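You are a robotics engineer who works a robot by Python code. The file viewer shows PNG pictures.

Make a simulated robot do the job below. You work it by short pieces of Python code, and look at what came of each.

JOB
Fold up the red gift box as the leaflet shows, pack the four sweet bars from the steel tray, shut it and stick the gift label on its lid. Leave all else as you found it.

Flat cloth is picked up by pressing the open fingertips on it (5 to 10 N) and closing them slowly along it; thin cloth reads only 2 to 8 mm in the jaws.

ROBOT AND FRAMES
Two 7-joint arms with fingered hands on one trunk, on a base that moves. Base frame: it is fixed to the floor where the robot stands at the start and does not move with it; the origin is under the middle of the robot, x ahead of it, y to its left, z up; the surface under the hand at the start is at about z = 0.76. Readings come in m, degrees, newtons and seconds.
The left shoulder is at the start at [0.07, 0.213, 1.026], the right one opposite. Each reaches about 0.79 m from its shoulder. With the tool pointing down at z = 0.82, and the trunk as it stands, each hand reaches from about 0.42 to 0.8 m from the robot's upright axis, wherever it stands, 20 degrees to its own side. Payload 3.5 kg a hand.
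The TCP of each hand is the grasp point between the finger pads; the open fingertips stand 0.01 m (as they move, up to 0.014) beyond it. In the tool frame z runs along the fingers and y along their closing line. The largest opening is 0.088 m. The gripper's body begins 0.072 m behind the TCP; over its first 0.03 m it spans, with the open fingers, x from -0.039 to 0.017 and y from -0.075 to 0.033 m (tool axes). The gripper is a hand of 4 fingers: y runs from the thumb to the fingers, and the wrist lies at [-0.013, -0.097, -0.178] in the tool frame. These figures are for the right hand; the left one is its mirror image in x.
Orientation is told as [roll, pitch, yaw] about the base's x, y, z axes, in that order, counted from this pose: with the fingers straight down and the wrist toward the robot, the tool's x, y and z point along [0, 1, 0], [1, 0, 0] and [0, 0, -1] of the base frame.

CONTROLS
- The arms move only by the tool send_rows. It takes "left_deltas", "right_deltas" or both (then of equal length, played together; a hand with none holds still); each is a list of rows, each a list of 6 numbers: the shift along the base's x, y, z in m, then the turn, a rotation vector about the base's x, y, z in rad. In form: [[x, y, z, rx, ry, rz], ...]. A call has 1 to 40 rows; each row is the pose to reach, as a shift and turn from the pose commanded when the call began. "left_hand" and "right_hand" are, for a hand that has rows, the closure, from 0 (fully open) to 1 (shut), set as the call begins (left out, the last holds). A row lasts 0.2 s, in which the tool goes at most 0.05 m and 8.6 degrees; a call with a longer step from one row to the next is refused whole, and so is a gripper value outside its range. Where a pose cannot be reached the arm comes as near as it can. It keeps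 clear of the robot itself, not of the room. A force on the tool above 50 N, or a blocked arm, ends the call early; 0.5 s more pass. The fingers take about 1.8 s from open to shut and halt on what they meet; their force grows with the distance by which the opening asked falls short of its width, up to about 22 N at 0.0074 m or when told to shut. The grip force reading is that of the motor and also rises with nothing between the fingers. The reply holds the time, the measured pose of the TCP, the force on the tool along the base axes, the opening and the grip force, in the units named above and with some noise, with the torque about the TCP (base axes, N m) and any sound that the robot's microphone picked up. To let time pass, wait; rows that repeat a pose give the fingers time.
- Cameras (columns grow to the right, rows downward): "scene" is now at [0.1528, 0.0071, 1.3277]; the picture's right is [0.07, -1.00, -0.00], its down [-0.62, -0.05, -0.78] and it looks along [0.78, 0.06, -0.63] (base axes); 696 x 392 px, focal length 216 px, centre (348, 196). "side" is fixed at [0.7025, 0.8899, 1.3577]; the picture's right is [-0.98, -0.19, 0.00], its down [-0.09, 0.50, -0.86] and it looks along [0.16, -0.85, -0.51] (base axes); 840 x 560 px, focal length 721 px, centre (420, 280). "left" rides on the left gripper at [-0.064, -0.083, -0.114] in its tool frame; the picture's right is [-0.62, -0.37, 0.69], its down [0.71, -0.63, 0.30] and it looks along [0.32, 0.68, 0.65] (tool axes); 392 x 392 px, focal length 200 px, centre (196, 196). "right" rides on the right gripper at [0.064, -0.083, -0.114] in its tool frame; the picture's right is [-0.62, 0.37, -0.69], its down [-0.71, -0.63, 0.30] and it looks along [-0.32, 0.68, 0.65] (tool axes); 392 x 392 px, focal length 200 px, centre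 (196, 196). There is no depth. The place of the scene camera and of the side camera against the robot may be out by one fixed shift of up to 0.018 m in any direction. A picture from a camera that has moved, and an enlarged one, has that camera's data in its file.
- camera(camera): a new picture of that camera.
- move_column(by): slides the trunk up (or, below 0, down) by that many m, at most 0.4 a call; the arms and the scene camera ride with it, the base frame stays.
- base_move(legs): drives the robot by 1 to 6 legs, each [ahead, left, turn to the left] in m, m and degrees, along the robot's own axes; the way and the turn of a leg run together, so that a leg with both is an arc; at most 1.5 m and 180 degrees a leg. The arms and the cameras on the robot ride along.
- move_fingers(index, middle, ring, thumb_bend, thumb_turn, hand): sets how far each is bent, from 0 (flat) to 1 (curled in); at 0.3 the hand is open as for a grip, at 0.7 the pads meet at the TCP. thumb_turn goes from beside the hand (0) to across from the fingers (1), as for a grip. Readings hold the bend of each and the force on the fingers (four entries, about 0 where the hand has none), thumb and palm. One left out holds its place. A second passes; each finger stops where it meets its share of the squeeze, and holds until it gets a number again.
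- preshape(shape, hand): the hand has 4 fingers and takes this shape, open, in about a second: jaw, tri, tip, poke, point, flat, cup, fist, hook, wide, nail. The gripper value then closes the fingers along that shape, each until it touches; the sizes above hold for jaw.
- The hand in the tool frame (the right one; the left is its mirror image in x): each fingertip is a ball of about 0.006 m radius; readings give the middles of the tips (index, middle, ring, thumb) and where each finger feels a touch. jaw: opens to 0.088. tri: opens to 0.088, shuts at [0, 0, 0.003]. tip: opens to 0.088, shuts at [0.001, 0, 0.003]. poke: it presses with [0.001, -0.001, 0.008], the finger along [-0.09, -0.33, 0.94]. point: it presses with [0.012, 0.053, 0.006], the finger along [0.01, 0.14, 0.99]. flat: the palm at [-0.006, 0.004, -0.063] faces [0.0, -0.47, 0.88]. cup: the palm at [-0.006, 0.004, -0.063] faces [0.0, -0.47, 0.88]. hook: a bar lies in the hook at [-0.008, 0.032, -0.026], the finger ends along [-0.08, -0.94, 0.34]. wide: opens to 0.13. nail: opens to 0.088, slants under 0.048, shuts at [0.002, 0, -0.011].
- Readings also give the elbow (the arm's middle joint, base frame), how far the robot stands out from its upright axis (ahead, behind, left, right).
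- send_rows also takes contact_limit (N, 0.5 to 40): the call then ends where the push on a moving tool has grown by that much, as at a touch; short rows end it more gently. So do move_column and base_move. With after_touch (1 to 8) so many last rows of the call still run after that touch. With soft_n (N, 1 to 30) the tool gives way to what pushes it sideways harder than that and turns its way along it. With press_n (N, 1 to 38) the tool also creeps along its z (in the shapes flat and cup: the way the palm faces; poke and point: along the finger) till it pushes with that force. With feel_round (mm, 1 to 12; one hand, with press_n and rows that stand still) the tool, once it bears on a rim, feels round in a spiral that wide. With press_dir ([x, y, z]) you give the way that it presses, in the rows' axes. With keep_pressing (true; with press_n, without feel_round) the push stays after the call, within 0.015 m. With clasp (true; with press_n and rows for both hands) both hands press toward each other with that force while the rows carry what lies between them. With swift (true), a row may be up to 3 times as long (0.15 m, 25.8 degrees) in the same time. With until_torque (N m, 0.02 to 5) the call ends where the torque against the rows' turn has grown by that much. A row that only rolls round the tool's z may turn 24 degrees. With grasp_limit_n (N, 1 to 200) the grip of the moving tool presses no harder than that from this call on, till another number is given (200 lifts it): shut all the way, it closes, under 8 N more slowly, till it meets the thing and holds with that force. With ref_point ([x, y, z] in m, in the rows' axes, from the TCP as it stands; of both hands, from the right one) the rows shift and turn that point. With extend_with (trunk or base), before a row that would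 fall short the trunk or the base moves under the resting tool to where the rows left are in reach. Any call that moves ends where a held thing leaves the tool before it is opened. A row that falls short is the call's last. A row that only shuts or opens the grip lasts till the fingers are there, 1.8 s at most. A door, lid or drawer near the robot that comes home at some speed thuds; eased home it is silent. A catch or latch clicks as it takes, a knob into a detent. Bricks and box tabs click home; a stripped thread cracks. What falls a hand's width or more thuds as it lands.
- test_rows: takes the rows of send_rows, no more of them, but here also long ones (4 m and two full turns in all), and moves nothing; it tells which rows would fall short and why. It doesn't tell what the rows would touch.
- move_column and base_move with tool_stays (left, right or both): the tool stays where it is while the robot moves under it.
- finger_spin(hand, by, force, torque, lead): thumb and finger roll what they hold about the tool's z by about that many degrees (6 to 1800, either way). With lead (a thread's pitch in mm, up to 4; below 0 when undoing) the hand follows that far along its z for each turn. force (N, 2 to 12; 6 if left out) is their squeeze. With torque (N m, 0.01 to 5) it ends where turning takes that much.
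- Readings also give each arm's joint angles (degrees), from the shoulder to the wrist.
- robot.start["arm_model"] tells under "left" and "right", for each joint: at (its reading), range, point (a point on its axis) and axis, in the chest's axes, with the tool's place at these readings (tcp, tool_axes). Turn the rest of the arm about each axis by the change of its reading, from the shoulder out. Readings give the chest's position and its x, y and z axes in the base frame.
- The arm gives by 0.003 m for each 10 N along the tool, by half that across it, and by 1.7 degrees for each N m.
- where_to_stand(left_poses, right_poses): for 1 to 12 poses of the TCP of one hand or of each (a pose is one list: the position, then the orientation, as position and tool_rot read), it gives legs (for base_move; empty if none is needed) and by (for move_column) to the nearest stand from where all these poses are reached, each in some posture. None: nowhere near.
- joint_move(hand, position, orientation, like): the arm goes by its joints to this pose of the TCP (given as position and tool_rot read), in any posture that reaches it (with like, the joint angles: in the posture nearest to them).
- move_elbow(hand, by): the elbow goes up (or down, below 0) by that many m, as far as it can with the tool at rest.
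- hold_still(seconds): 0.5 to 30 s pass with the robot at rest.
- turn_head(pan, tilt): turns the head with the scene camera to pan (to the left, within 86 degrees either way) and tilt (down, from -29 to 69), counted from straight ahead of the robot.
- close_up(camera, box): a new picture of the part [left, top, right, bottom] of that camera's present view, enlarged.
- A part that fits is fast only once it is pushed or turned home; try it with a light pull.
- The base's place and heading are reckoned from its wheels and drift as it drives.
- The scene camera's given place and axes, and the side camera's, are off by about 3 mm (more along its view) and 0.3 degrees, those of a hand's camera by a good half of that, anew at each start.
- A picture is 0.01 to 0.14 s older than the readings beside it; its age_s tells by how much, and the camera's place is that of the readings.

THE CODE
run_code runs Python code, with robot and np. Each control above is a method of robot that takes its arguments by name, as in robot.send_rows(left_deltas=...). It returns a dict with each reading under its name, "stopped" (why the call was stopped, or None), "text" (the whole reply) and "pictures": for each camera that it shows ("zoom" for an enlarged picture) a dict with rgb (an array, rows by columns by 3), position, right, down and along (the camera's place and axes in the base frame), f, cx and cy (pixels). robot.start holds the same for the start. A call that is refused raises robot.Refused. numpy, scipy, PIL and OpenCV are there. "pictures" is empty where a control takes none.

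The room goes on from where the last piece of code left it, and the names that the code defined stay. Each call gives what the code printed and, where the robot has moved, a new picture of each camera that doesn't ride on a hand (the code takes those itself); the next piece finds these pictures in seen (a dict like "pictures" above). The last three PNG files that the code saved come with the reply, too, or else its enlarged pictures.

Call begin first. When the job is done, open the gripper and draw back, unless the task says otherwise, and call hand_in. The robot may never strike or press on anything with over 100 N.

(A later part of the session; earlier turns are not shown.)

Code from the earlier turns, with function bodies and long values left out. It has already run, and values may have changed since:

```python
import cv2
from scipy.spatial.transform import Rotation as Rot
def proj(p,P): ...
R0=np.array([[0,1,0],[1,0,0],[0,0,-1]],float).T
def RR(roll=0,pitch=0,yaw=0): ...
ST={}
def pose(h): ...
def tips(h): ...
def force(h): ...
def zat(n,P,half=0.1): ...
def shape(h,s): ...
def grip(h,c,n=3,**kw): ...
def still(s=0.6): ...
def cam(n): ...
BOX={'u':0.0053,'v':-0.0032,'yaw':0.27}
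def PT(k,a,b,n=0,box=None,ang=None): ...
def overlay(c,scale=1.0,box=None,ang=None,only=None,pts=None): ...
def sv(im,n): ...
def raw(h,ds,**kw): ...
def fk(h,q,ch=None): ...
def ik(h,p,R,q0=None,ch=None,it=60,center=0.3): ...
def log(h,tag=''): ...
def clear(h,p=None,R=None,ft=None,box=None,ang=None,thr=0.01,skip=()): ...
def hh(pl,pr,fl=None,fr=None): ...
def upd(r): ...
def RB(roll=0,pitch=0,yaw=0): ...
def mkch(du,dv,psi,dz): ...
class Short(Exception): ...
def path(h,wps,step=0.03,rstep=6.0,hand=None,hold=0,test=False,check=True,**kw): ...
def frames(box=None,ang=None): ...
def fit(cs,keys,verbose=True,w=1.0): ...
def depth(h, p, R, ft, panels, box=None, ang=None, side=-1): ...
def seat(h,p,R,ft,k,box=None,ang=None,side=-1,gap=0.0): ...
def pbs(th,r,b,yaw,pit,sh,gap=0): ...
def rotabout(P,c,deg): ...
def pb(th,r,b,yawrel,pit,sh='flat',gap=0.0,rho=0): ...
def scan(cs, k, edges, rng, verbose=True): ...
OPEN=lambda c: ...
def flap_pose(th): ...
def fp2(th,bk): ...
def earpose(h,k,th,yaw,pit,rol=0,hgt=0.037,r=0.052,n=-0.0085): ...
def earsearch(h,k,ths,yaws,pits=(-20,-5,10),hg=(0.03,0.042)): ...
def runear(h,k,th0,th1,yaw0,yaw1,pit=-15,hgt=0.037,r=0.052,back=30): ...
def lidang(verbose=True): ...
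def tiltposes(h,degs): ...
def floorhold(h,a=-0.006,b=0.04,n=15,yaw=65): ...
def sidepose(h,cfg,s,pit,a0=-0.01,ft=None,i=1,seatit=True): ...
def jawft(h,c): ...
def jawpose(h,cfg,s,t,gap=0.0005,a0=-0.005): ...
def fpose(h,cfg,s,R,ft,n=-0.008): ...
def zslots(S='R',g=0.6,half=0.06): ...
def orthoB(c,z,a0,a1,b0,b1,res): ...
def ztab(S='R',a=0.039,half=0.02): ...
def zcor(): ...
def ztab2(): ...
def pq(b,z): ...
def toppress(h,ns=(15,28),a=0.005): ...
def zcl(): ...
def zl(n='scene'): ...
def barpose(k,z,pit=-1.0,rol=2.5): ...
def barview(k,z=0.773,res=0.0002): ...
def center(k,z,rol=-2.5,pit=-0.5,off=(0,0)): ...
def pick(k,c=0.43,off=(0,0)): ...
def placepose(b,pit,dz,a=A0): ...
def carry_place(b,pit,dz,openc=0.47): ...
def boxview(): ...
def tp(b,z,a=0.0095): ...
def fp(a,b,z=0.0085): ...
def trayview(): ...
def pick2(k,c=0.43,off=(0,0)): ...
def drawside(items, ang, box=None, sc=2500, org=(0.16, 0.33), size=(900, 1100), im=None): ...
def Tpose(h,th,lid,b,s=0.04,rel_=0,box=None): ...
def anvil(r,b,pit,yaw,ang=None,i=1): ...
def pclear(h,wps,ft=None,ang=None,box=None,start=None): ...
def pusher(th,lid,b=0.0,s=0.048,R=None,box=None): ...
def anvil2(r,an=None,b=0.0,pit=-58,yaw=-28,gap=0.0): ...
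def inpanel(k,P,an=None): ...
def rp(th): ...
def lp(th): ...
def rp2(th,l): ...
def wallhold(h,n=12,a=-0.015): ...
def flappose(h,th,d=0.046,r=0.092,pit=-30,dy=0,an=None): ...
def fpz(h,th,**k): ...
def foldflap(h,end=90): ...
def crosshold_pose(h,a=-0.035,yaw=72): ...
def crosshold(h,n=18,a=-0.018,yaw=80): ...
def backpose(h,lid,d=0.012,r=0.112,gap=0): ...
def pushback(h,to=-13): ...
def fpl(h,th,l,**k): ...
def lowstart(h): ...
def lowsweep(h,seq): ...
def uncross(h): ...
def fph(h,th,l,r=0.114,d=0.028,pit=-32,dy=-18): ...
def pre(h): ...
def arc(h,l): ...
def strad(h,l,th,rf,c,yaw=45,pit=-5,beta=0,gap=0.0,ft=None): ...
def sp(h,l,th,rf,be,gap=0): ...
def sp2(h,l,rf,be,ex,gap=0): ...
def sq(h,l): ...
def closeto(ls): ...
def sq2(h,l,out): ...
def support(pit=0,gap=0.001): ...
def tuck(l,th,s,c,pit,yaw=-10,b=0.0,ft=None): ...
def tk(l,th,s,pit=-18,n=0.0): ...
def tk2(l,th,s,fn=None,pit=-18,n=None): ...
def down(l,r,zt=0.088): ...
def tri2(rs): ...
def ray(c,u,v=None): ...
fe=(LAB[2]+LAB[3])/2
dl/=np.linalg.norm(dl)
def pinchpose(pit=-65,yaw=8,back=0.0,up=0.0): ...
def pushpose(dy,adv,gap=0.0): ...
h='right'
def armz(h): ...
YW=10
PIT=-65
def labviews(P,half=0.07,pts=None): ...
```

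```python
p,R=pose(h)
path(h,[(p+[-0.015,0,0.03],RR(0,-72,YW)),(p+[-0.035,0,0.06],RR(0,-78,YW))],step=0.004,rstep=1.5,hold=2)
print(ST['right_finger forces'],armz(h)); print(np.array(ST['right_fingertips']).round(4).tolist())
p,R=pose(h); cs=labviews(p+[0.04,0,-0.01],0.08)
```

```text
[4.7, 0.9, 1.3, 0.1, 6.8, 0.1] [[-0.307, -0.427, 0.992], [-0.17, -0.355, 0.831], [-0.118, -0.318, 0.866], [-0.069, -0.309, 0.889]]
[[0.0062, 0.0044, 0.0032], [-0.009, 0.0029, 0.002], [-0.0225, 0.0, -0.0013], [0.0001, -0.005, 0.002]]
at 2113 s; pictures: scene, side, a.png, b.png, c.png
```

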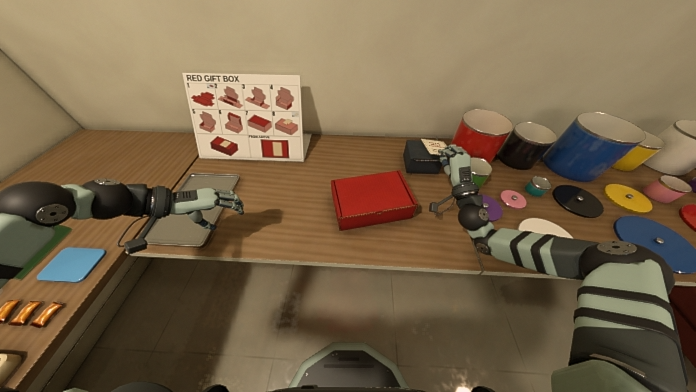

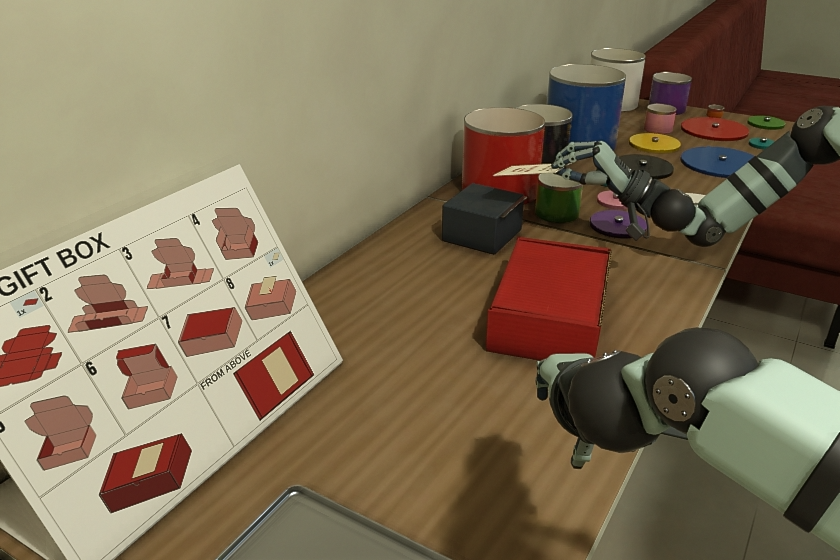

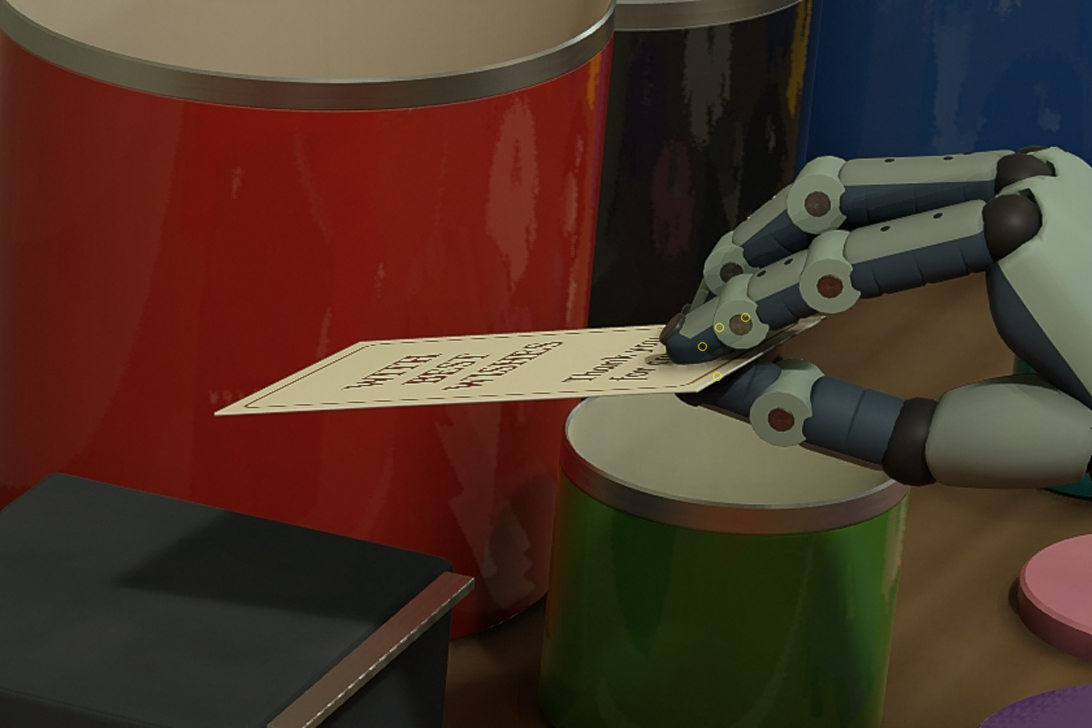

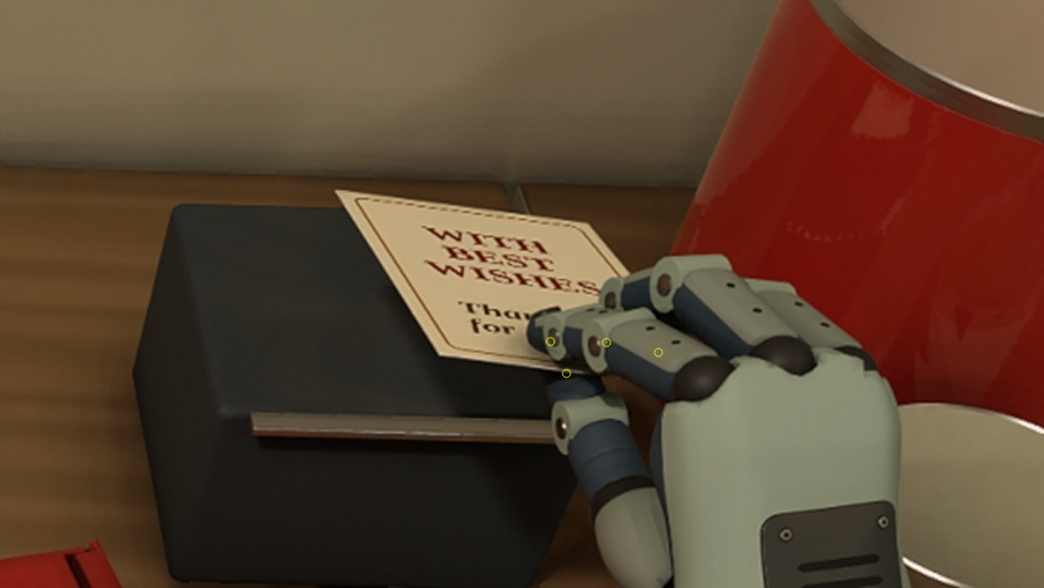

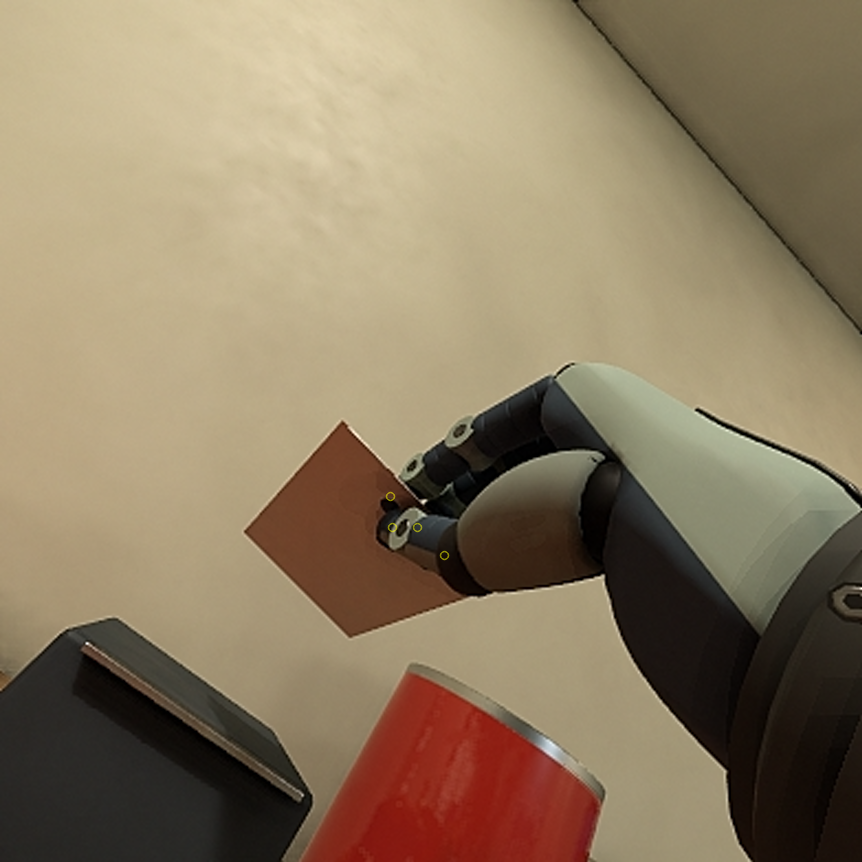

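```python
from scipy.optimize import least_squares
LW,LL=0.0762,0.1143
LC=np.array([[LL/2,LW/2,0],[LL/2,-LW/2,0],[-LL/2,-LW/2,0],[-LL/2,LW/2,0]])  # far-left, far-right, near-right, near-left
def lpose(x): return Rot.from_euler('xyz',x[3:],degrees=True).as_matrix(),x[:3]
def lcorn(x): R,t=lpose(x); return LC@R.T+t
obs=[(cs[0],1.3,{0:(215,413),1:(362,342),3:(690,391),2:(826,315)}),(cs[1],1.5,{0:(334,190),1:(586,223),3:(439,355)})]
def res(x):
    C=lcorn(x); return np.concatenate([proj(c,C[k])-((np.array(v)+.5)/s-.5) for c,s,d in obs for k,v in d.items()])
r=least_squares(res,np.r_[pose(h)[0]+[0.04,0,-0.015],0,20,0],x_scale=[.001]*3+[1]*3); print(r.x.round(4),np.abs(r.fun).max().round(1))
def cream(im):
    im=im.astype(np.float32); return np.minimum(im[...,0],im[...,1])-0.0*im[...,2]
def labfit(x0,cs,rng=(14,7,4),fix=None):
    from scipy.ndimage import map_coordinates
    x=np.array(x0,float)
    for rg in rng:
        O=[]
        for c in cs:
            g=cv2.GaussianBlur(c['rgb'][...,1].astype(np.float32),(0,0),0.8); rgb=c['rgb'].astype(np.float32); C=lcorn(x); U=proj(c,C); cen=U.mean(0)
            for k in range(4):
                a,b=U[k],U[(k+1)%4]; t=(b-a)/np.linalg.norm(b-a); n=np.array([t[1],-t[0]]); n*=np.sign((a-cen)@n)
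                for s in np.linspace(0.05,0.95,24):
                    u=proj(c,C[k]*(1-s)+C[(k+1)%4]*s); ss=np.arange(-rg-3,rg+3.01,0.5); pts=u+ss[:,None]*n
                    if pts.min()<1 or pts[:,0].max()>g.shape[1]-2 or pts[:,1].max()>g.shape[0]-2: continue
                    pr=map_coordinates(g,[pts[:,1],pts[:,0]],order=1); d=pr[:-6]-pr[6:]; 
                    ok=np.where((d>40)&(d>=np.r_[d[1:],0])&(d>=np.r_[0,d[:-1]]))[0]
                    good=[]
                    for i in ok:
                        pi=np.round(pts[i]).astype(int); col=rgb[pi[1],pi[0]]
                        if col[1]>105 and col[0]>col[1]*0.97 and col[1]>col[2]*1.12: good.append(i)
                    if good: O.append((c,k,pts[good[-1]+3]))
        def rs(y):
            C=lcorn(y); UU={id(c):proj(c,C) for c in cs}; o=[]
            for c,k,pt in O:
                a,b=UU[id(c)][k],UU[id(c)][(k+1)%4]; t=(b-a)/np.linalg.norm(b-a); o.append(t[0]*(pt-a)[1]-t[1]*(pt-a)[0])
            return np.r_[o,(y-x0)*np.r_[[30]*3,[0.03]*3]]
        r=least_squares(rs,x,x_scale=[.001]*3+[1]*3,loss='cauchy',f_scale=1.0); x=r.x
    return x,len(O),np.median(np.abs(r.fun))
XL,n_,e_=labfit(r.x,cs); print(XL.round(4),n_,round(e_,2))
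def intool(x):
    p,R=pose('right'); Rl,t=lpose(x); return R.T@Rl,R.T@(t-p)
def fromtool(T,p=None,R=None):
    if p is None: p,R=pose('right')
    return np.r_[p+R@T[1],Rot.from_matrix(R@T[0]).as_euler('xyz',degrees=True)]
TL=intool(XL); print(TL[0].round(3),TL[1].round(4))
Rl,t=lpose(XL); print('tips in label',((tips(h)-t)@Rl).round(4).tolist())
def labdraw(c,x,scale=1.3,tgt=None):
    im=overlay(c,scale,only=[],pts=tips('right'))
    for C,col in ((lcorn(x),(0,255,255)),(tgt,(0,255,0))):
        if C is not None: cv2.polylines(im,[np.round(((proj(c,C)+.5)*scale-.5)*16).astype(np.int32)],True,col,1,cv2.LINE_AA,4)
    return im
sv(labdraw(cs[0],XL),'a.png'); sv(labdraw(cs[1],XL,1.5),'b.png'); sv(labdraw(cam('right'),XL,2.2),'c.png')
```

```text
[ 0.1188 -0.2725  0.9091  6.0432 14.2163 -2.4097] 2.6
[ 0.1193 -0.273   0.9088  5.918  14.0566 -1.998 ] 140 0.32
[[-0.201  0.967 -0.155]
 [-0.039  0.15   0.988]
 [ 0.979  0.205  0.008]] [-0.009  -0.0017  0.0474]
tips in label [[-0.0466, 0.0065, 0.0033], [-0.0447, -0.0086, 0.0041], [-0.0451, -0.0228, 0.0033], [-0.0462, -0.001, -0.0051]]
at 2113 s; pictures: a.png, b.png, c.png
```

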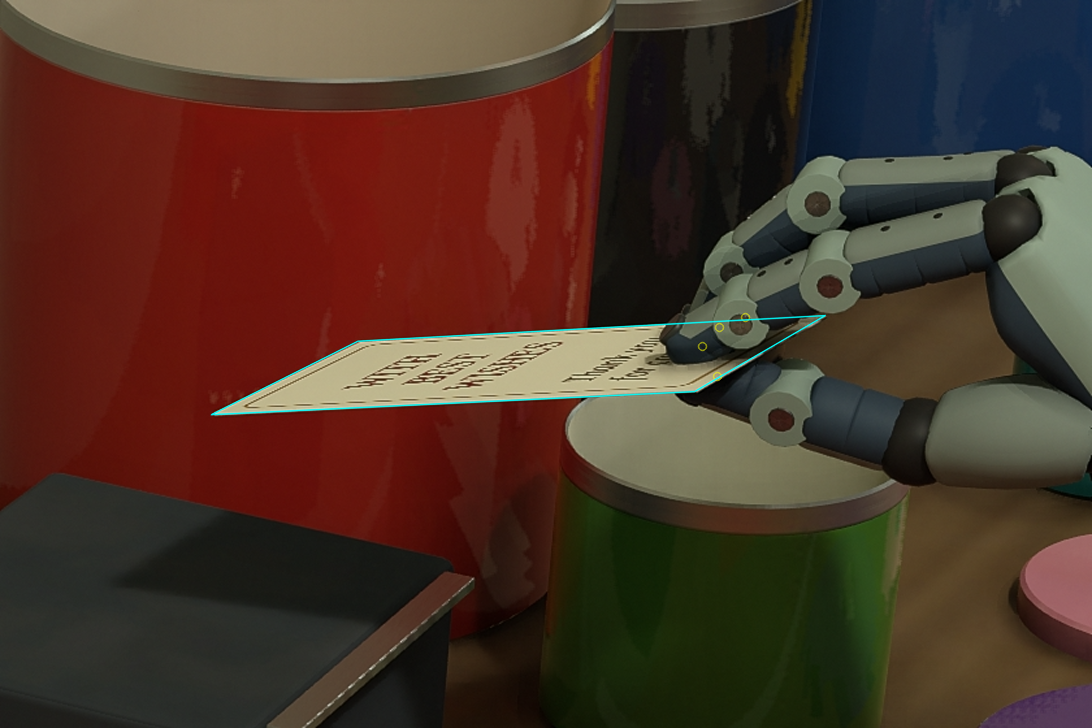

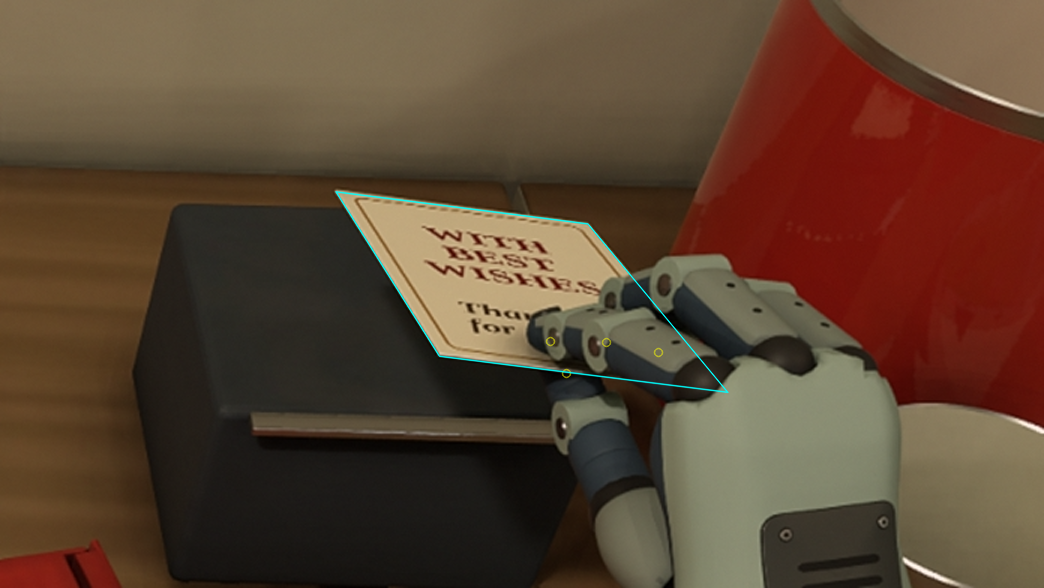

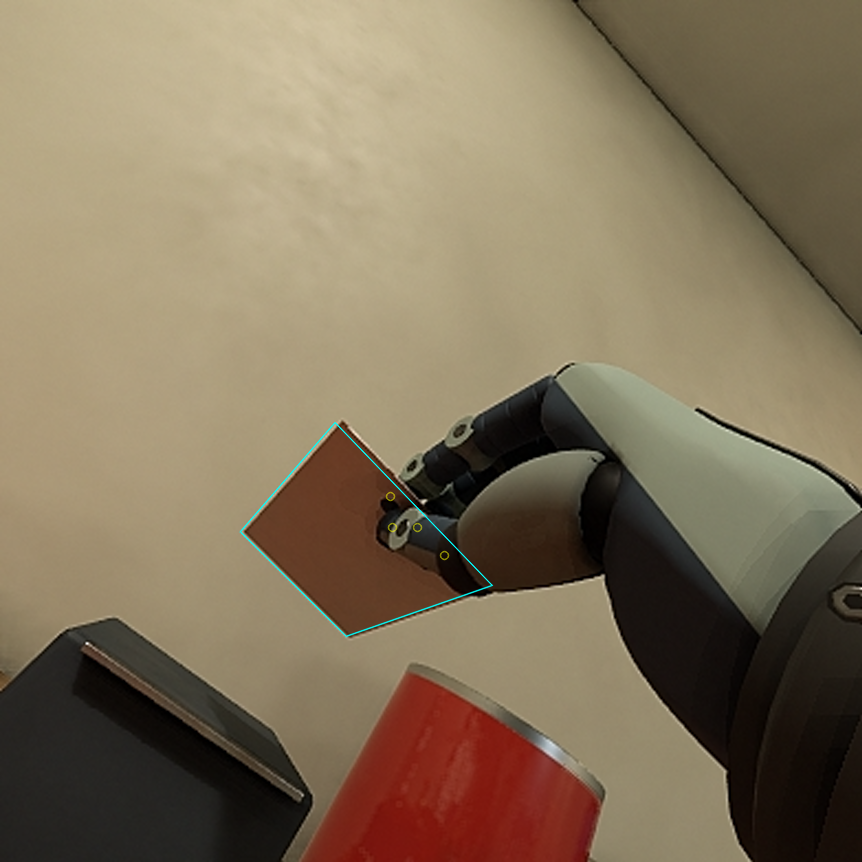

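```python
ZL=0.8315
def labtarget(tau,gap,T=None,da=0,db=0):
    T=TL if T is None else T
    Rl=Rot.from_euler('xyz',[0,tau,BOX['yaw']],degrees=True).as_matrix(); E=PT('floor',LL/2+da,-0.0195+db,0); E[2]=ZL+gap
    t=E-Rl@np.array([LL/2,0,0]); R=Rl@T[0].T; return t-R@T[1],R
def tgtC(): 
    C=np.array([PT('floor',a,b-0.0195,0) for a,b,_ in LC]); C[:,2]=ZL+np.array([0,0,-0.003,-0.003]); return C
for tau in (17,19,21,24):
    p,R=labtarget(tau,0); q,e,er,m=ik(h,p,R); pts=fk(h,q,None)[2]
    print(tau,p.round(3),Rot.from_matrix(R@R0.T).as_euler('xyz',degrees=True).round(0),round(e,4),round(m),pts[3:6].round(3).tolist(),clear(h,p,R,jawft(h,0.9),thr=0.03))
def pinpose(tau,roll=12,dist=0.016,c=0.5,ft=None,gap=0):
    ft=jawft('left',c) if ft is None else ft
    R=Rot.from_rotvec(-np.radians(roll)*frames()['floor'][0][:,1]).as_matrix()@RB(0,0,-90)
    Rl=Rot.from_euler('xyz',[0,tau,BOX['yaw']],degrees=True).as_matrix(); E=PT('floor',LL/2,-0.0195,0); E[2]=ZL
    P=E+Rl@np.array([-dist,0,0.0066+gap]); return P-R@((ft[0]+ft[3])/2),R
for roll in (0,10,18):
    pl=pinpose(20,roll); print(roll,ik('left',*pl)[1:],hh(pl,labtarget(20,0),jawft('left',0.5),jawft(h,0.9)),[inpanel('floor',pl[0]+pl[1]@t).round(4).tolist() for t in jawft('left',0.5)])
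```

```text
17 [-0.038 -0.095  0.862] [-18. -73.  43.] 0.0 22 [[-0.342, -0.414, 0.894], [-0.263, -0.232, 0.789], [-0.209, -0.197, 0.82]] {'F': ('t2', 5), 'lid': ('t2', 7), 'T': ('t2', 9), 'table': ('wrist', 21)}
19 [-0.037 -0.095  0.866] [-15. -71.  40.] 0.0 23 [[-0.338, -0.417, 0.904], [-0.262, -0.235, 0.799], [-0.209, -0.197, 0.83]] {'F': ('t2', 10), 'lid': ('t2', 11), 'T': ('t2', 13)}
21 [-0.036 -0.095  0.869] [-12. -69.  37.] 0.0 24 [[-0.334, -0.42, 0.914], [-0.26, -0.237, 0.809], [-0.209, -0.197, 0.84]] {'F': ('t2', 14), 'lid': ('t2', 15), 'T': ('t2', 17)}
24 [-0.034 -0.095  0.874] [ -9. -67.  34.] 0.0 25 [[-0.327, -0.424, 0.931], [-0.256, -0.24, 0.825], [-0.208, -0.196, 0.855]] {'F': ('t2', 21), 'lid': ('t2', 21), 'T': ('t2', 23)}
0 (np.float64(7.376145397762941e-17), np.float64(7.304721333264234e-15), np.float64(12.636724741477606)) ('i1', 'r3', 60) [[0.0419, -0.048, 0.0799], [0.0559, -0.0485, 0.0794], [0.0699, -0.0485, 0.0824], [0.0469, 0.009, 0.0804]]
10 (np.float64(2.3263411494723067e-16), np.float64(3.858355228409562e-14), np.float64(18.73331250190867)) ('i1', 'r2', 50) [[0.042, -0.048, 0.0795], [0.0558, -0.0485, 0.0814], [0.0691, -0.0485, 0.0868], [0.0468, 0.009, 0.0809]]
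18 (np.float64(1.4898437035160061e-16), np.float64(7.875933578174235e-15), np.float64(22.470819159893292)) ('palm', 'm2', 39) [[0.0421, -0.048, 0.0792], [0.0555, -0.0485, 0.083], [0.0679, -0.0485, 0.0902], [0.0467, 0.009, 0.0812]]
at 2113 s; pictures: none, as the robot has not moved
```

```python
TAU=19
p,R=pose(h); pt,Rt=labtarget(TAU,0.02)
w=[([0.02,-0.24,0.925],R),(pt+[0,-0.01,0.025],Rt),(pt,Rt)]
print(pclear(h,w)); path(h,w,step=0.012,rstep=3,hold=3); print(armz(h),ST['right_finger forces'])
def measure(x0=None,half=0.13):
    global XL,TL
    x0=fromtool(TL) if x0 is None else x0
    P=PT('floor',0,-0.01,0.075); cs=[zat('side',P,half*0.85),zat('scene',P,half*0.85)]
    XL,n_,e_=labfit(x0,cs); TL=intool(XL)
    C=np.array([inpanel('floor',c) for c in lcorn(XL)])
    print('fit',n_,round(e_,2),'rpy',XL[3:].round(1),'box yaw',round(BOX['yaw'],1),'corners',C.round(4).tolist())
    sv(labdraw(cs[0],XL,1.4,tgtC()),'a.png'); sv(labdraw(cs[1],XL,1.8,tgtC()),'b.png'); return cs
cs=measure()
print(TL[0].round(3),TL[1].round(4))
```

```text
{}
[[-0.308, -0.414, 0.948], [-0.254, -0.24, 0.819], [-0.206, -0.198, 0.854], [-0.16, -0.173, 0.872]] [5.0, 0.7, 1.2, 0.0, 7.1, 0.1]
fit 152 0.12 rpy [-1.  19.5 14.8] box yaw 12.1 corners [[0.0556, 0.0215, 0.0878], [0.0596, -0.0545, 0.089], [-0.048, -0.0596, 0.1271], [-0.052, 0.0165, 0.1259]]
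[[-0.162  0.979 -0.122]
 [-0.046  0.116  0.992]
 [ 0.986  0.166  0.026]] [-0.0062 -0.0029  0.0453]
at 2118 s; pictures: scene, side, a.png, b.png
```

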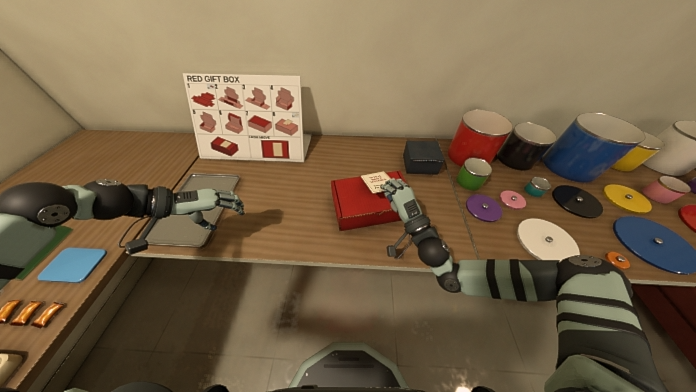

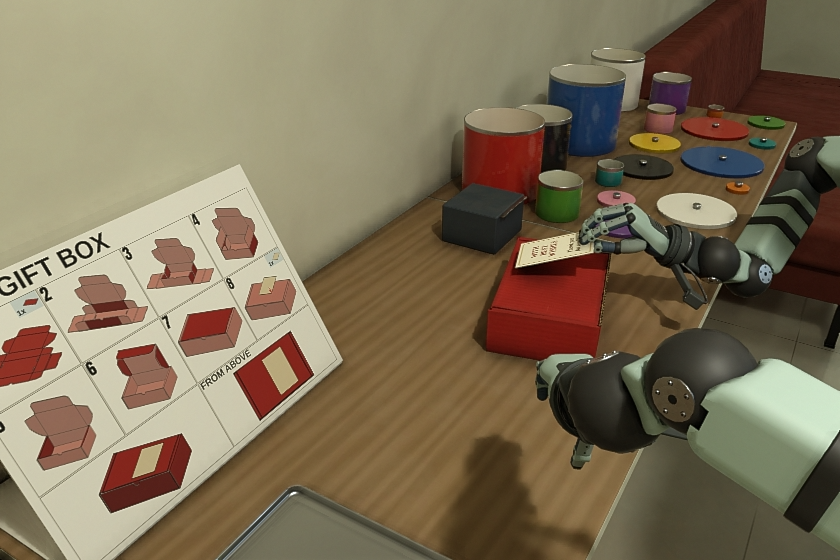

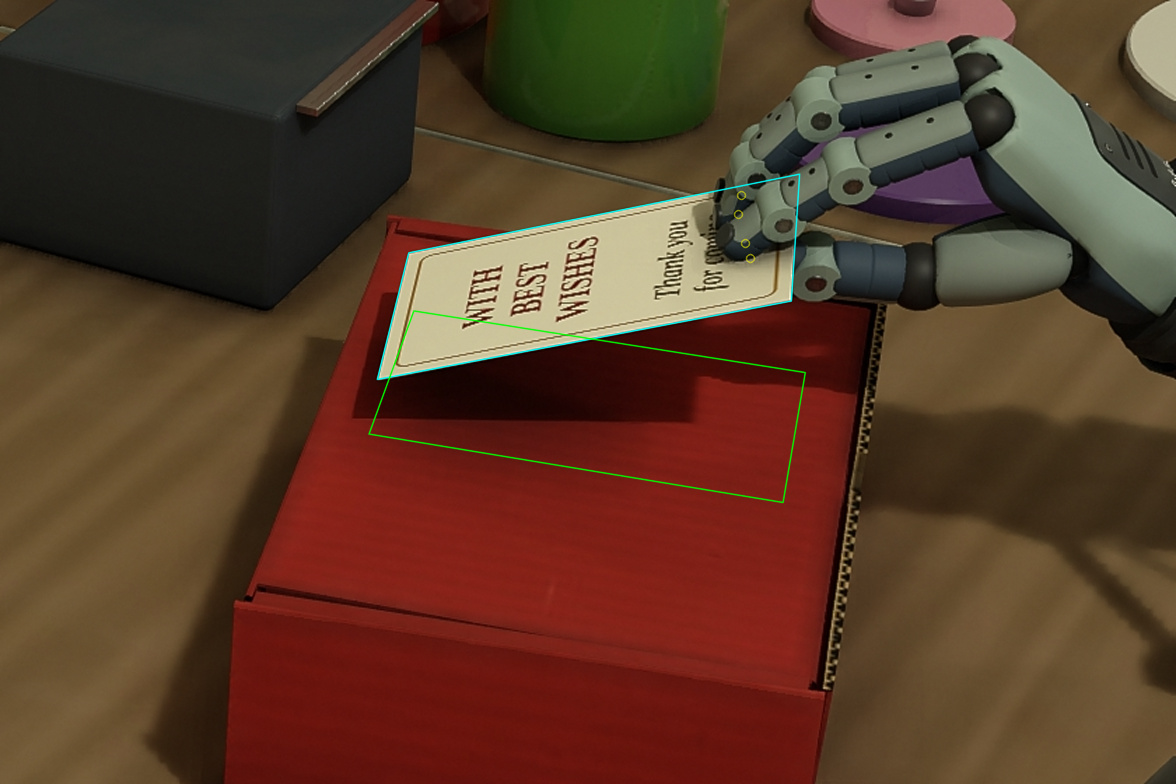

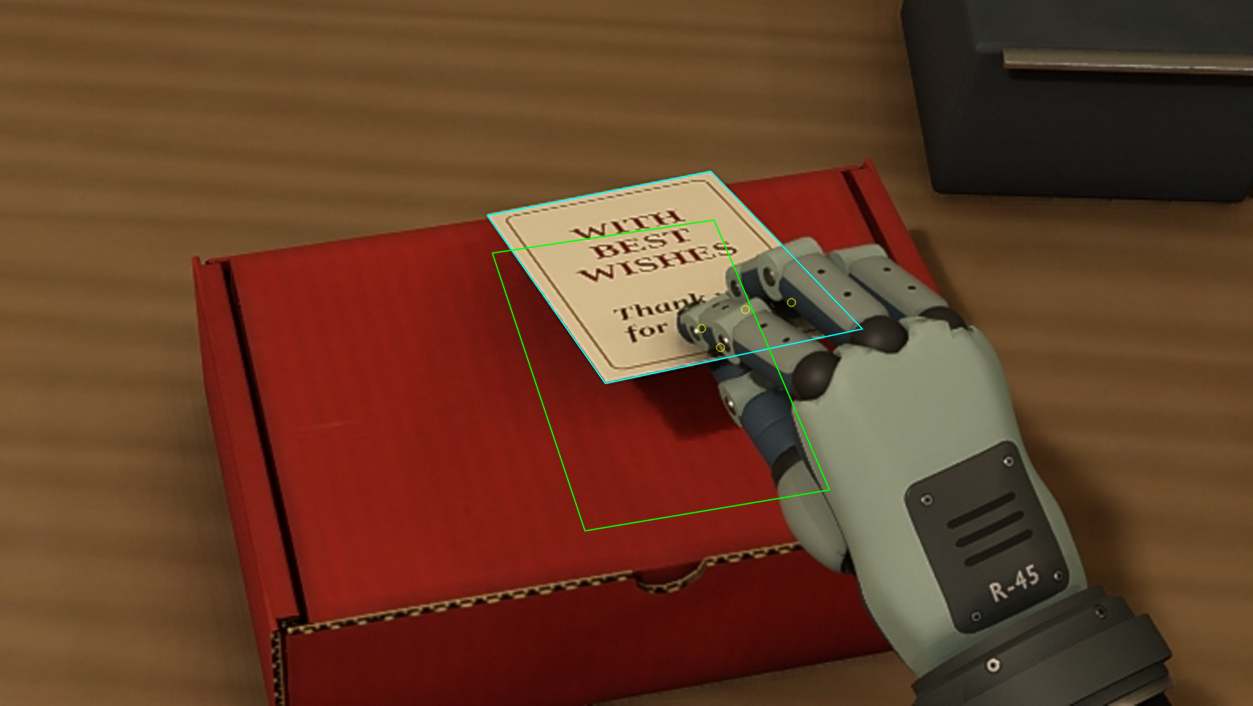

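```python
def T2(a,b): 
    P,e=tri2([ray(cs[0],((a[0]+.5)/1.4-.5,(a[1]+.5)/1.4-.5)),ray(cs[1],((b[0]+.5)/1.8-.5,(b[1]+.5)/1.8-.5))]); return P,e
PP={}
for nm,a,b in (('BL',(235,601),(193,256)),('BR',(388,217),(871,159)),('FL',(831,692),(273,631)),('lidBL',(259,586),(228,262)),('lidBR',(398,231),(843,171))):
    P,e=T2(a,b); PP[nm]=inpanel('floor',P); print(nm,PP[nm].round(4),round(e,4))
d=PP['BL']-PP['BR']; print('yaw err',np.degrees(np.arctan2(-d[0],d[1])).round(2)); d=PP['BL']-PP['FL']; print(np.degrees(np.arctan2(d[1],d[0])).round(2)); print('centre',((PP['BR']+PP['FL'])/2).round(4))
```

```text
BL [0.0752 0.1152 0.0687] 0.0
BR [ 0.0755 -0.1202  0.067 ] 0.0003
FL [-0.0766  0.1156  0.0694] 0.0002
lidBL [0.0711 0.1043 0.0676] 0.0002
lidBR [ 0.0703 -0.1079  0.0687] 0.0002
yaw err 0.07
-0.18
centre [-0.0006 -0.0023  0.0682]
at 2118 s; pictures: none, as the robot has not moved
```

```python
c_=PT('floor',-0.0006,-0.0022,0); BOX['u'],BOX['v']=c_[0],c_[1]
ZL=0.831
shape('left','jaw'); grip('left',0.5,4)
cs=measure()
path(h,[labtarget(TAU,0.012),labtarget(TAU,0.003)],step=0.003,rstep=1,hold=3); print(armz(h))
cs=measure(); print(TL[0].round(3),TL[1].round(4))
```

```text
fit 150 0.17 rpy [ 1.2 19.6 14.3] box yaw 12.1 corners [[0.0571, 0.0233, 0.0891], [0.0595, -0.0528, 0.0876], [-0.0481, -0.057, 0.1259], [-0.0505, 0.0191, 0.1274]]
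[[-0.314, -0.41, 0.928], [-0.262, -0.234, 0.8], [-0.212, -0.195, 0.834], [-0.165, -0.172, 0.852]]
fit 153 0.05 rpy [ 2.  19.1  8.7] box yaw 12.1 corners [[0.0589, 0.0121, 0.0713], [0.0534, -0.0638, 0.0687], [-0.0544, -0.0573, 0.1062], [-0.0489, 0.0186, 0.1087]]
[[-0.221  0.951 -0.217]
 [-0.055  0.21   0.976]
 [ 0.974  0.227  0.005]] [-0.0094 -0.004   0.0457]
at 2124 s; pictures: scene, side, a.png, b.png
```

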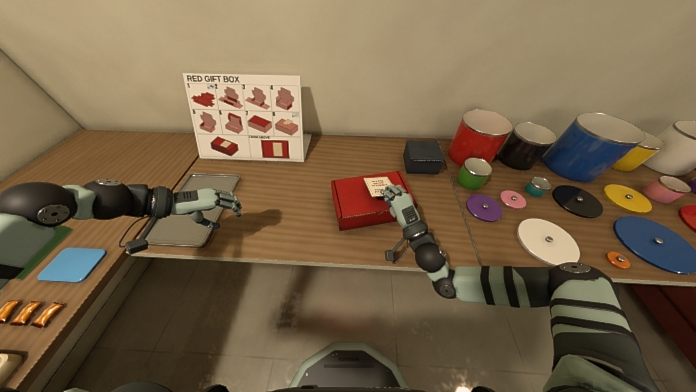

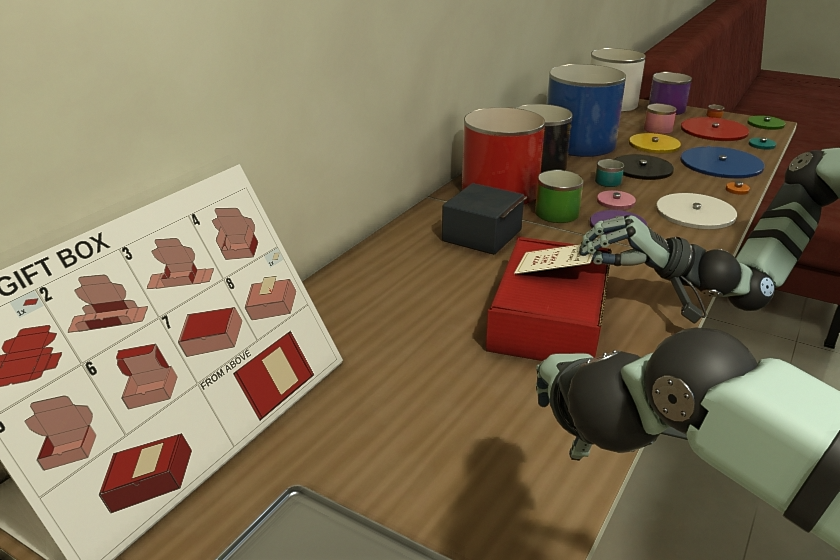

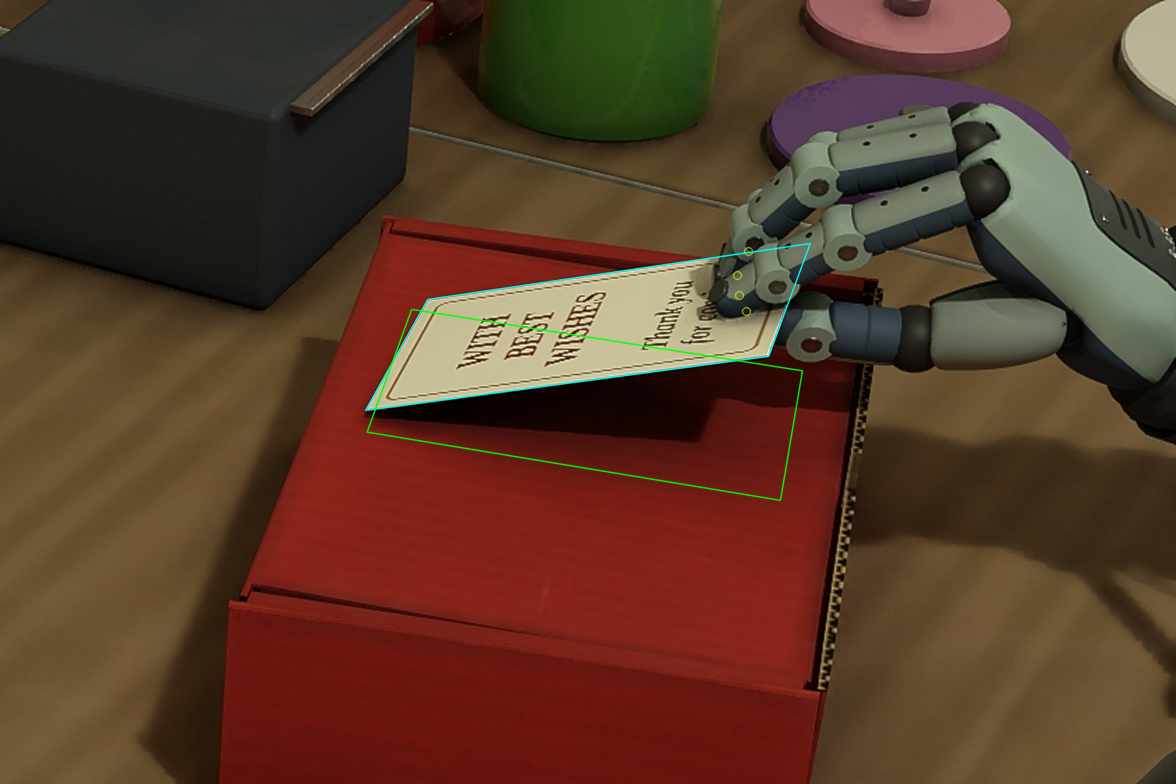

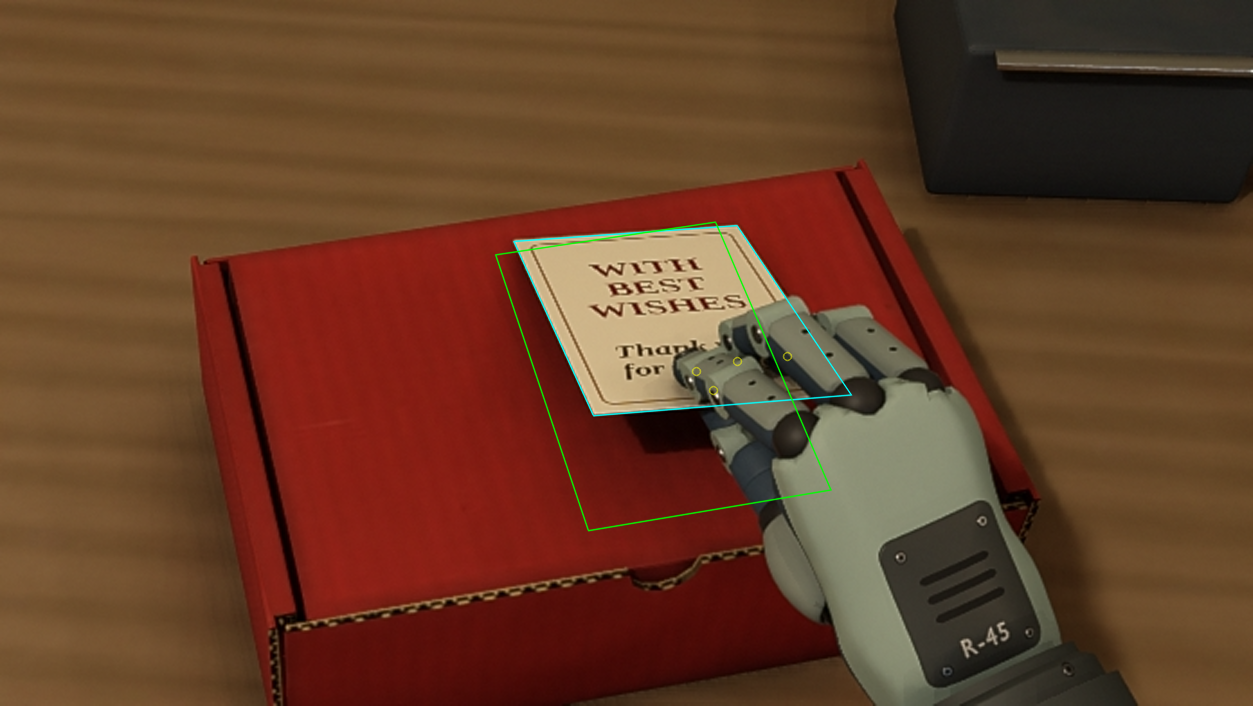

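```python
raw(h,[[0,0,0.002],[0,0,0.004],[0,0,0.004]])
for i in range(5):
    cs=measure(); print('   ',TL[0][0].round(3),TL[1].round(4),ST['right_finger forces'],np.array(ST['right_fingertips']).round(4)[:,1:].tolist()); still(0.7)
```

```text
fit 147 0.11 rpy [ 2.  20.9  9.7] box yaw 12.1 corners [[0.0564, 0.0135, 0.072], [0.0522, -0.0626, 0.0694], [-0.0545, -0.058, 0.1102], [-0.0503, 0.018, 0.1127]]
    [-0.198  0.956 -0.217] [-0.0071 -0.0053  0.045 ] [4.4, 0.7, 1.0, 0.0, 6.2, 0.1] [[0.004, 0.003], [0.0019, 0.0024], [-0.0015, -0.0014], [-0.0044, 0.0021]]
fit 148 0.08 rpy [ 2.1 20.8  9.7] box yaw 12.1 corners [[0.0566, 0.0134, 0.0726], [0.0524, -0.0627, 0.07], [-0.0544, -0.0582, 0.1106], [-0.0502, 0.0179, 0.1132]]
    [-0.198  0.956 -0.218] [-0.0071 -0.0049  0.0451] [4.5, 0.7, 1.0, 0.1, 6.1, 0.1] [[0.004, 0.003], [0.0019, 0.0024], [-0.0015, -0.0014], [-0.0044, 0.0021]]
fit 150 0.14 rpy [ 2.1 20.8  9.8] box yaw 12.1 corners [[0.0566, 0.0135, 0.0726], [0.0525, -0.0626, 0.07], [-0.0543, -0.0583, 0.1105], [-0.0502, 0.0178, 0.1132]]
    [-0.196  0.956 -0.217] [-0.0072 -0.0049  0.0451] [4.5, 0.7, 1.0, 0.1, 6.2, 0.0] [[0.004, 0.003], [0.0019, 0.0024], [-0.0015, -0.0014], [-0.0044, 0.0021]]
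fit 154 0.41 rpy [-0.7 20.8  9.6] box yaw 12.1 corners [[0.056, 0.0132, 0.0711], [0.0531, -0.0629, 0.0719], [-0.0537, -0.0583, 0.1125], [-0.0507, 0.0178, 0.1116]]
    [-0.199  0.965 -0.171] [-0.0074 -0.0048  0.0451] [4.4, 1.3, 0.5, 0.0, 6.0, 0.0] [[0.004, 0.003], [0.0028, 0.0018], [0.0009, -0.0004], [-0.0044, 0.0021]]
fit 153 0.3 rpy [-2.9 21.1 10.5] box yaw 12.1 corners [[0.0548, 0.0146, 0.0693], [0.054, -0.0615, 0.0728], [-0.0526, -0.0585, 0.114], [-0.0518, 0.0176, 0.1105]]
    [-0.184  0.974 -0.13 ] [-0.0068 -0.0048  0.0451] [4.3, 1.4, 0.3, 0.1, 6.0, 0.0] [[0.004, 0.003], [0.0028, 0.0018], [0.0009, -0.0004], [-0.0044, 0.0021]]
at 2128 s; pictures: scene, side, a.png, b.png
```

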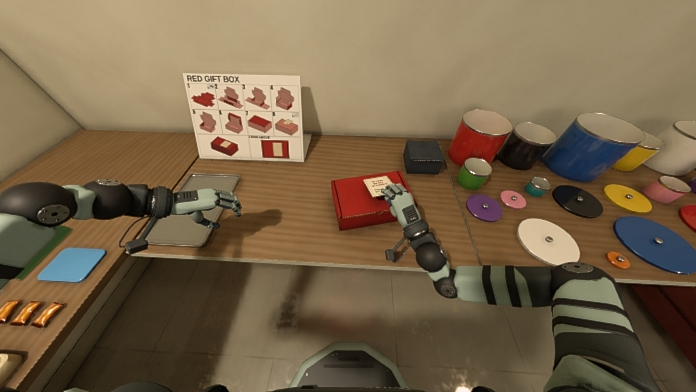

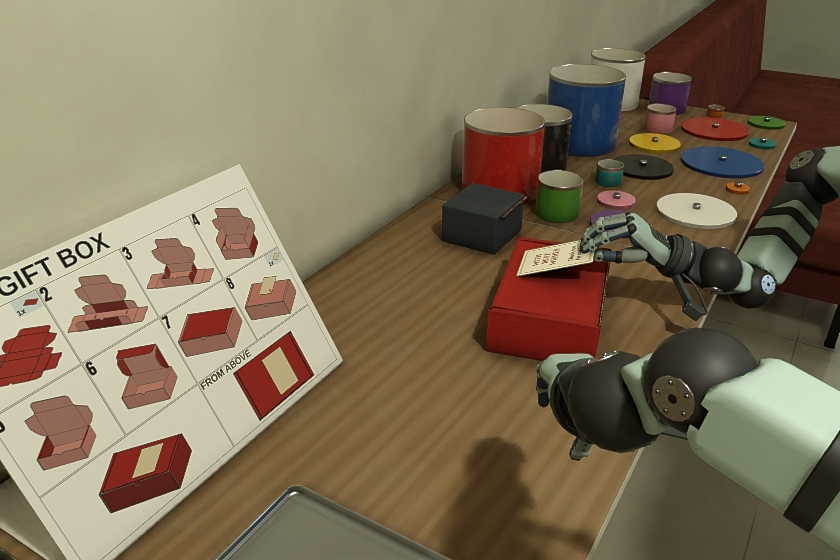

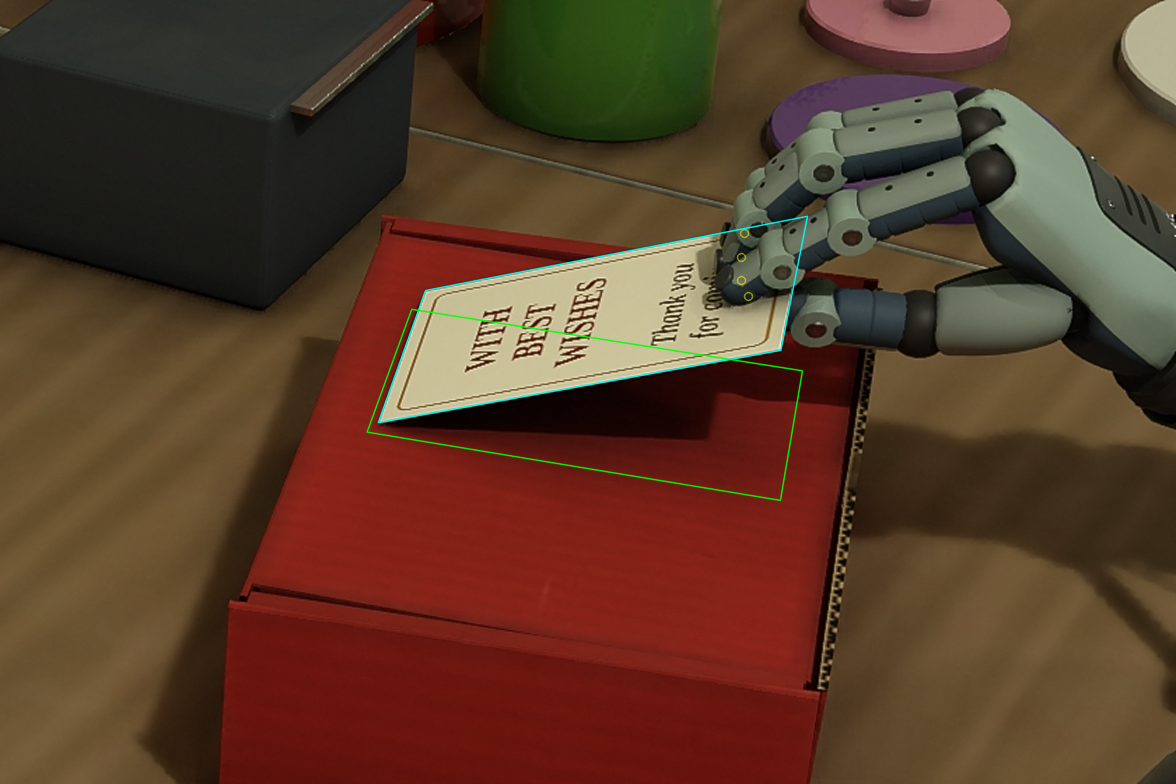

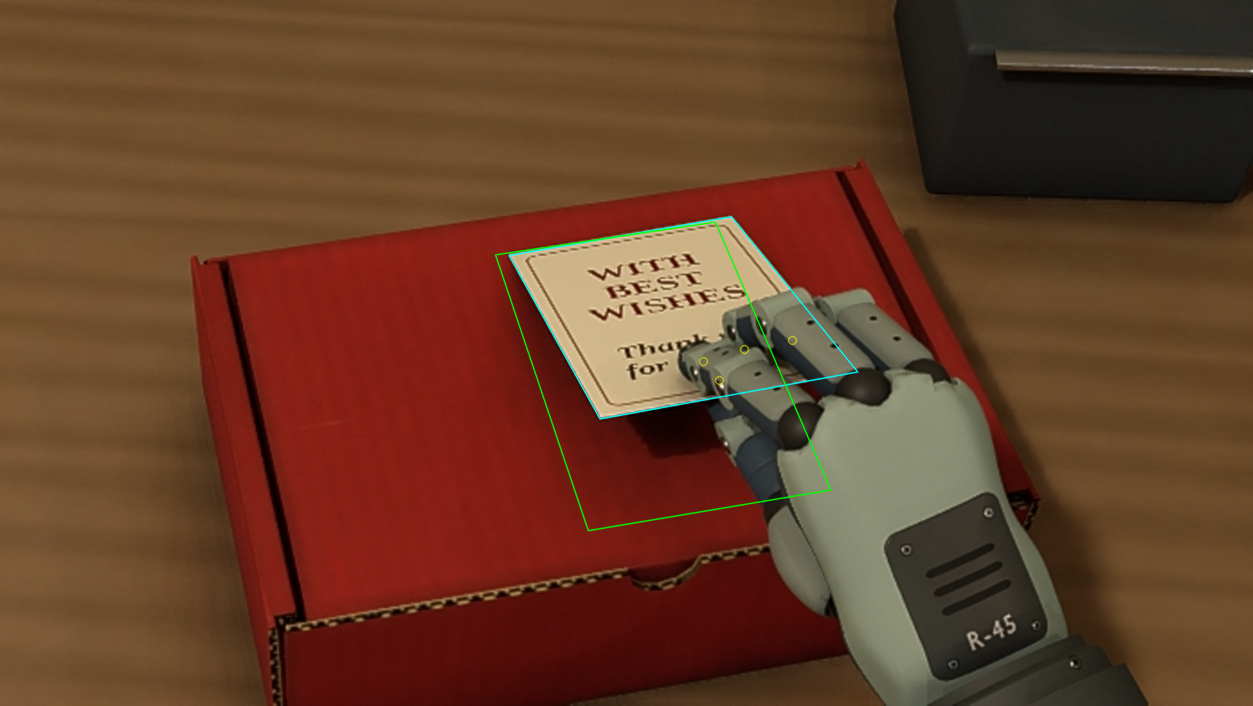

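```python
ZL=0.832
raw(h,[[0,0,0.002],[0,0,0.004],[0,0,0.006],[0,0,0.006]])
cs=measure()
# use a mean roll of the label in the hand
Rm=Rot.from_matrix(TL[0]); roll_now=np.degrees(np.arcsin(-TL[0][0,2])); print('roll in hand',roll_now)
TLm=(TL[0]@Rot.from_euler('x',np.degrees(np.arcsin(0.17))-roll_now,degrees=True).as_matrix(),TL[1]); print(TLm[0].round(3))
path(h,[labtarget(20.5,0.006,TLm)],step=0.002,rstep=1,hold=2)
cs=measure()
TLm=(TL[0]@Rot.from_euler('x',np.degrees(np.arcsin(0.17))-np.degrees(np.arcsin(-TL[0][0,2])),degrees=True).as_matrix(),TL[1])
path(h,[labtarget(20.5,0.004,TLm),labtarget(20.5,-0.002,TLm)],step=0.002,rstep=1,hold=2)
cs=measure(); print(armz(h),clear(h,thr=0.03))
```

```text
fit 154 0.14 rpy [-2.9 21.3  9.7] box yaw 12.1 corners [[0.0551, 0.0139, 0.0748], [0.0533, -0.0622, 0.0784], [-0.0531, -0.0577, 0.1199], [-0.0513, 0.0183, 0.1164]]
roll in hand 7.816694962175682
[[-0.196  0.966 -0.169]
 [-0.087  0.155  0.984]
 [ 0.977  0.208  0.054]]
fit 151 0.45 rpy [-2.  20.8 11.9] box yaw 12.1 corners [[0.0577, 0.0186, 0.0739], [0.0584, -0.0575, 0.0764], [-0.0485, -0.0572, 0.1169], [-0.0492, 0.019, 0.1145]]
fit 156 0.46 rpy [-3.6 18.2 12.3] box yaw 12.1 corners [[0.0575, 0.0177, 0.0682], [0.0592, -0.0583, 0.0728], [-0.0494, -0.0587, 0.1085], [-0.0511, 0.0174, 0.1039]]
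[[-0.314, -0.411, 0.93], [-0.256, -0.241, 0.797], [-0.206, -0.201, 0.829], [-0.16, -0.177, 0.848]] {'F': ('t1', 13), 'lid': ('t2', 17), 'T': ('t2', 19), 'table': ('wrist', 26)}
at 2132 s; pictures: scene, side, a.png, b.png
```

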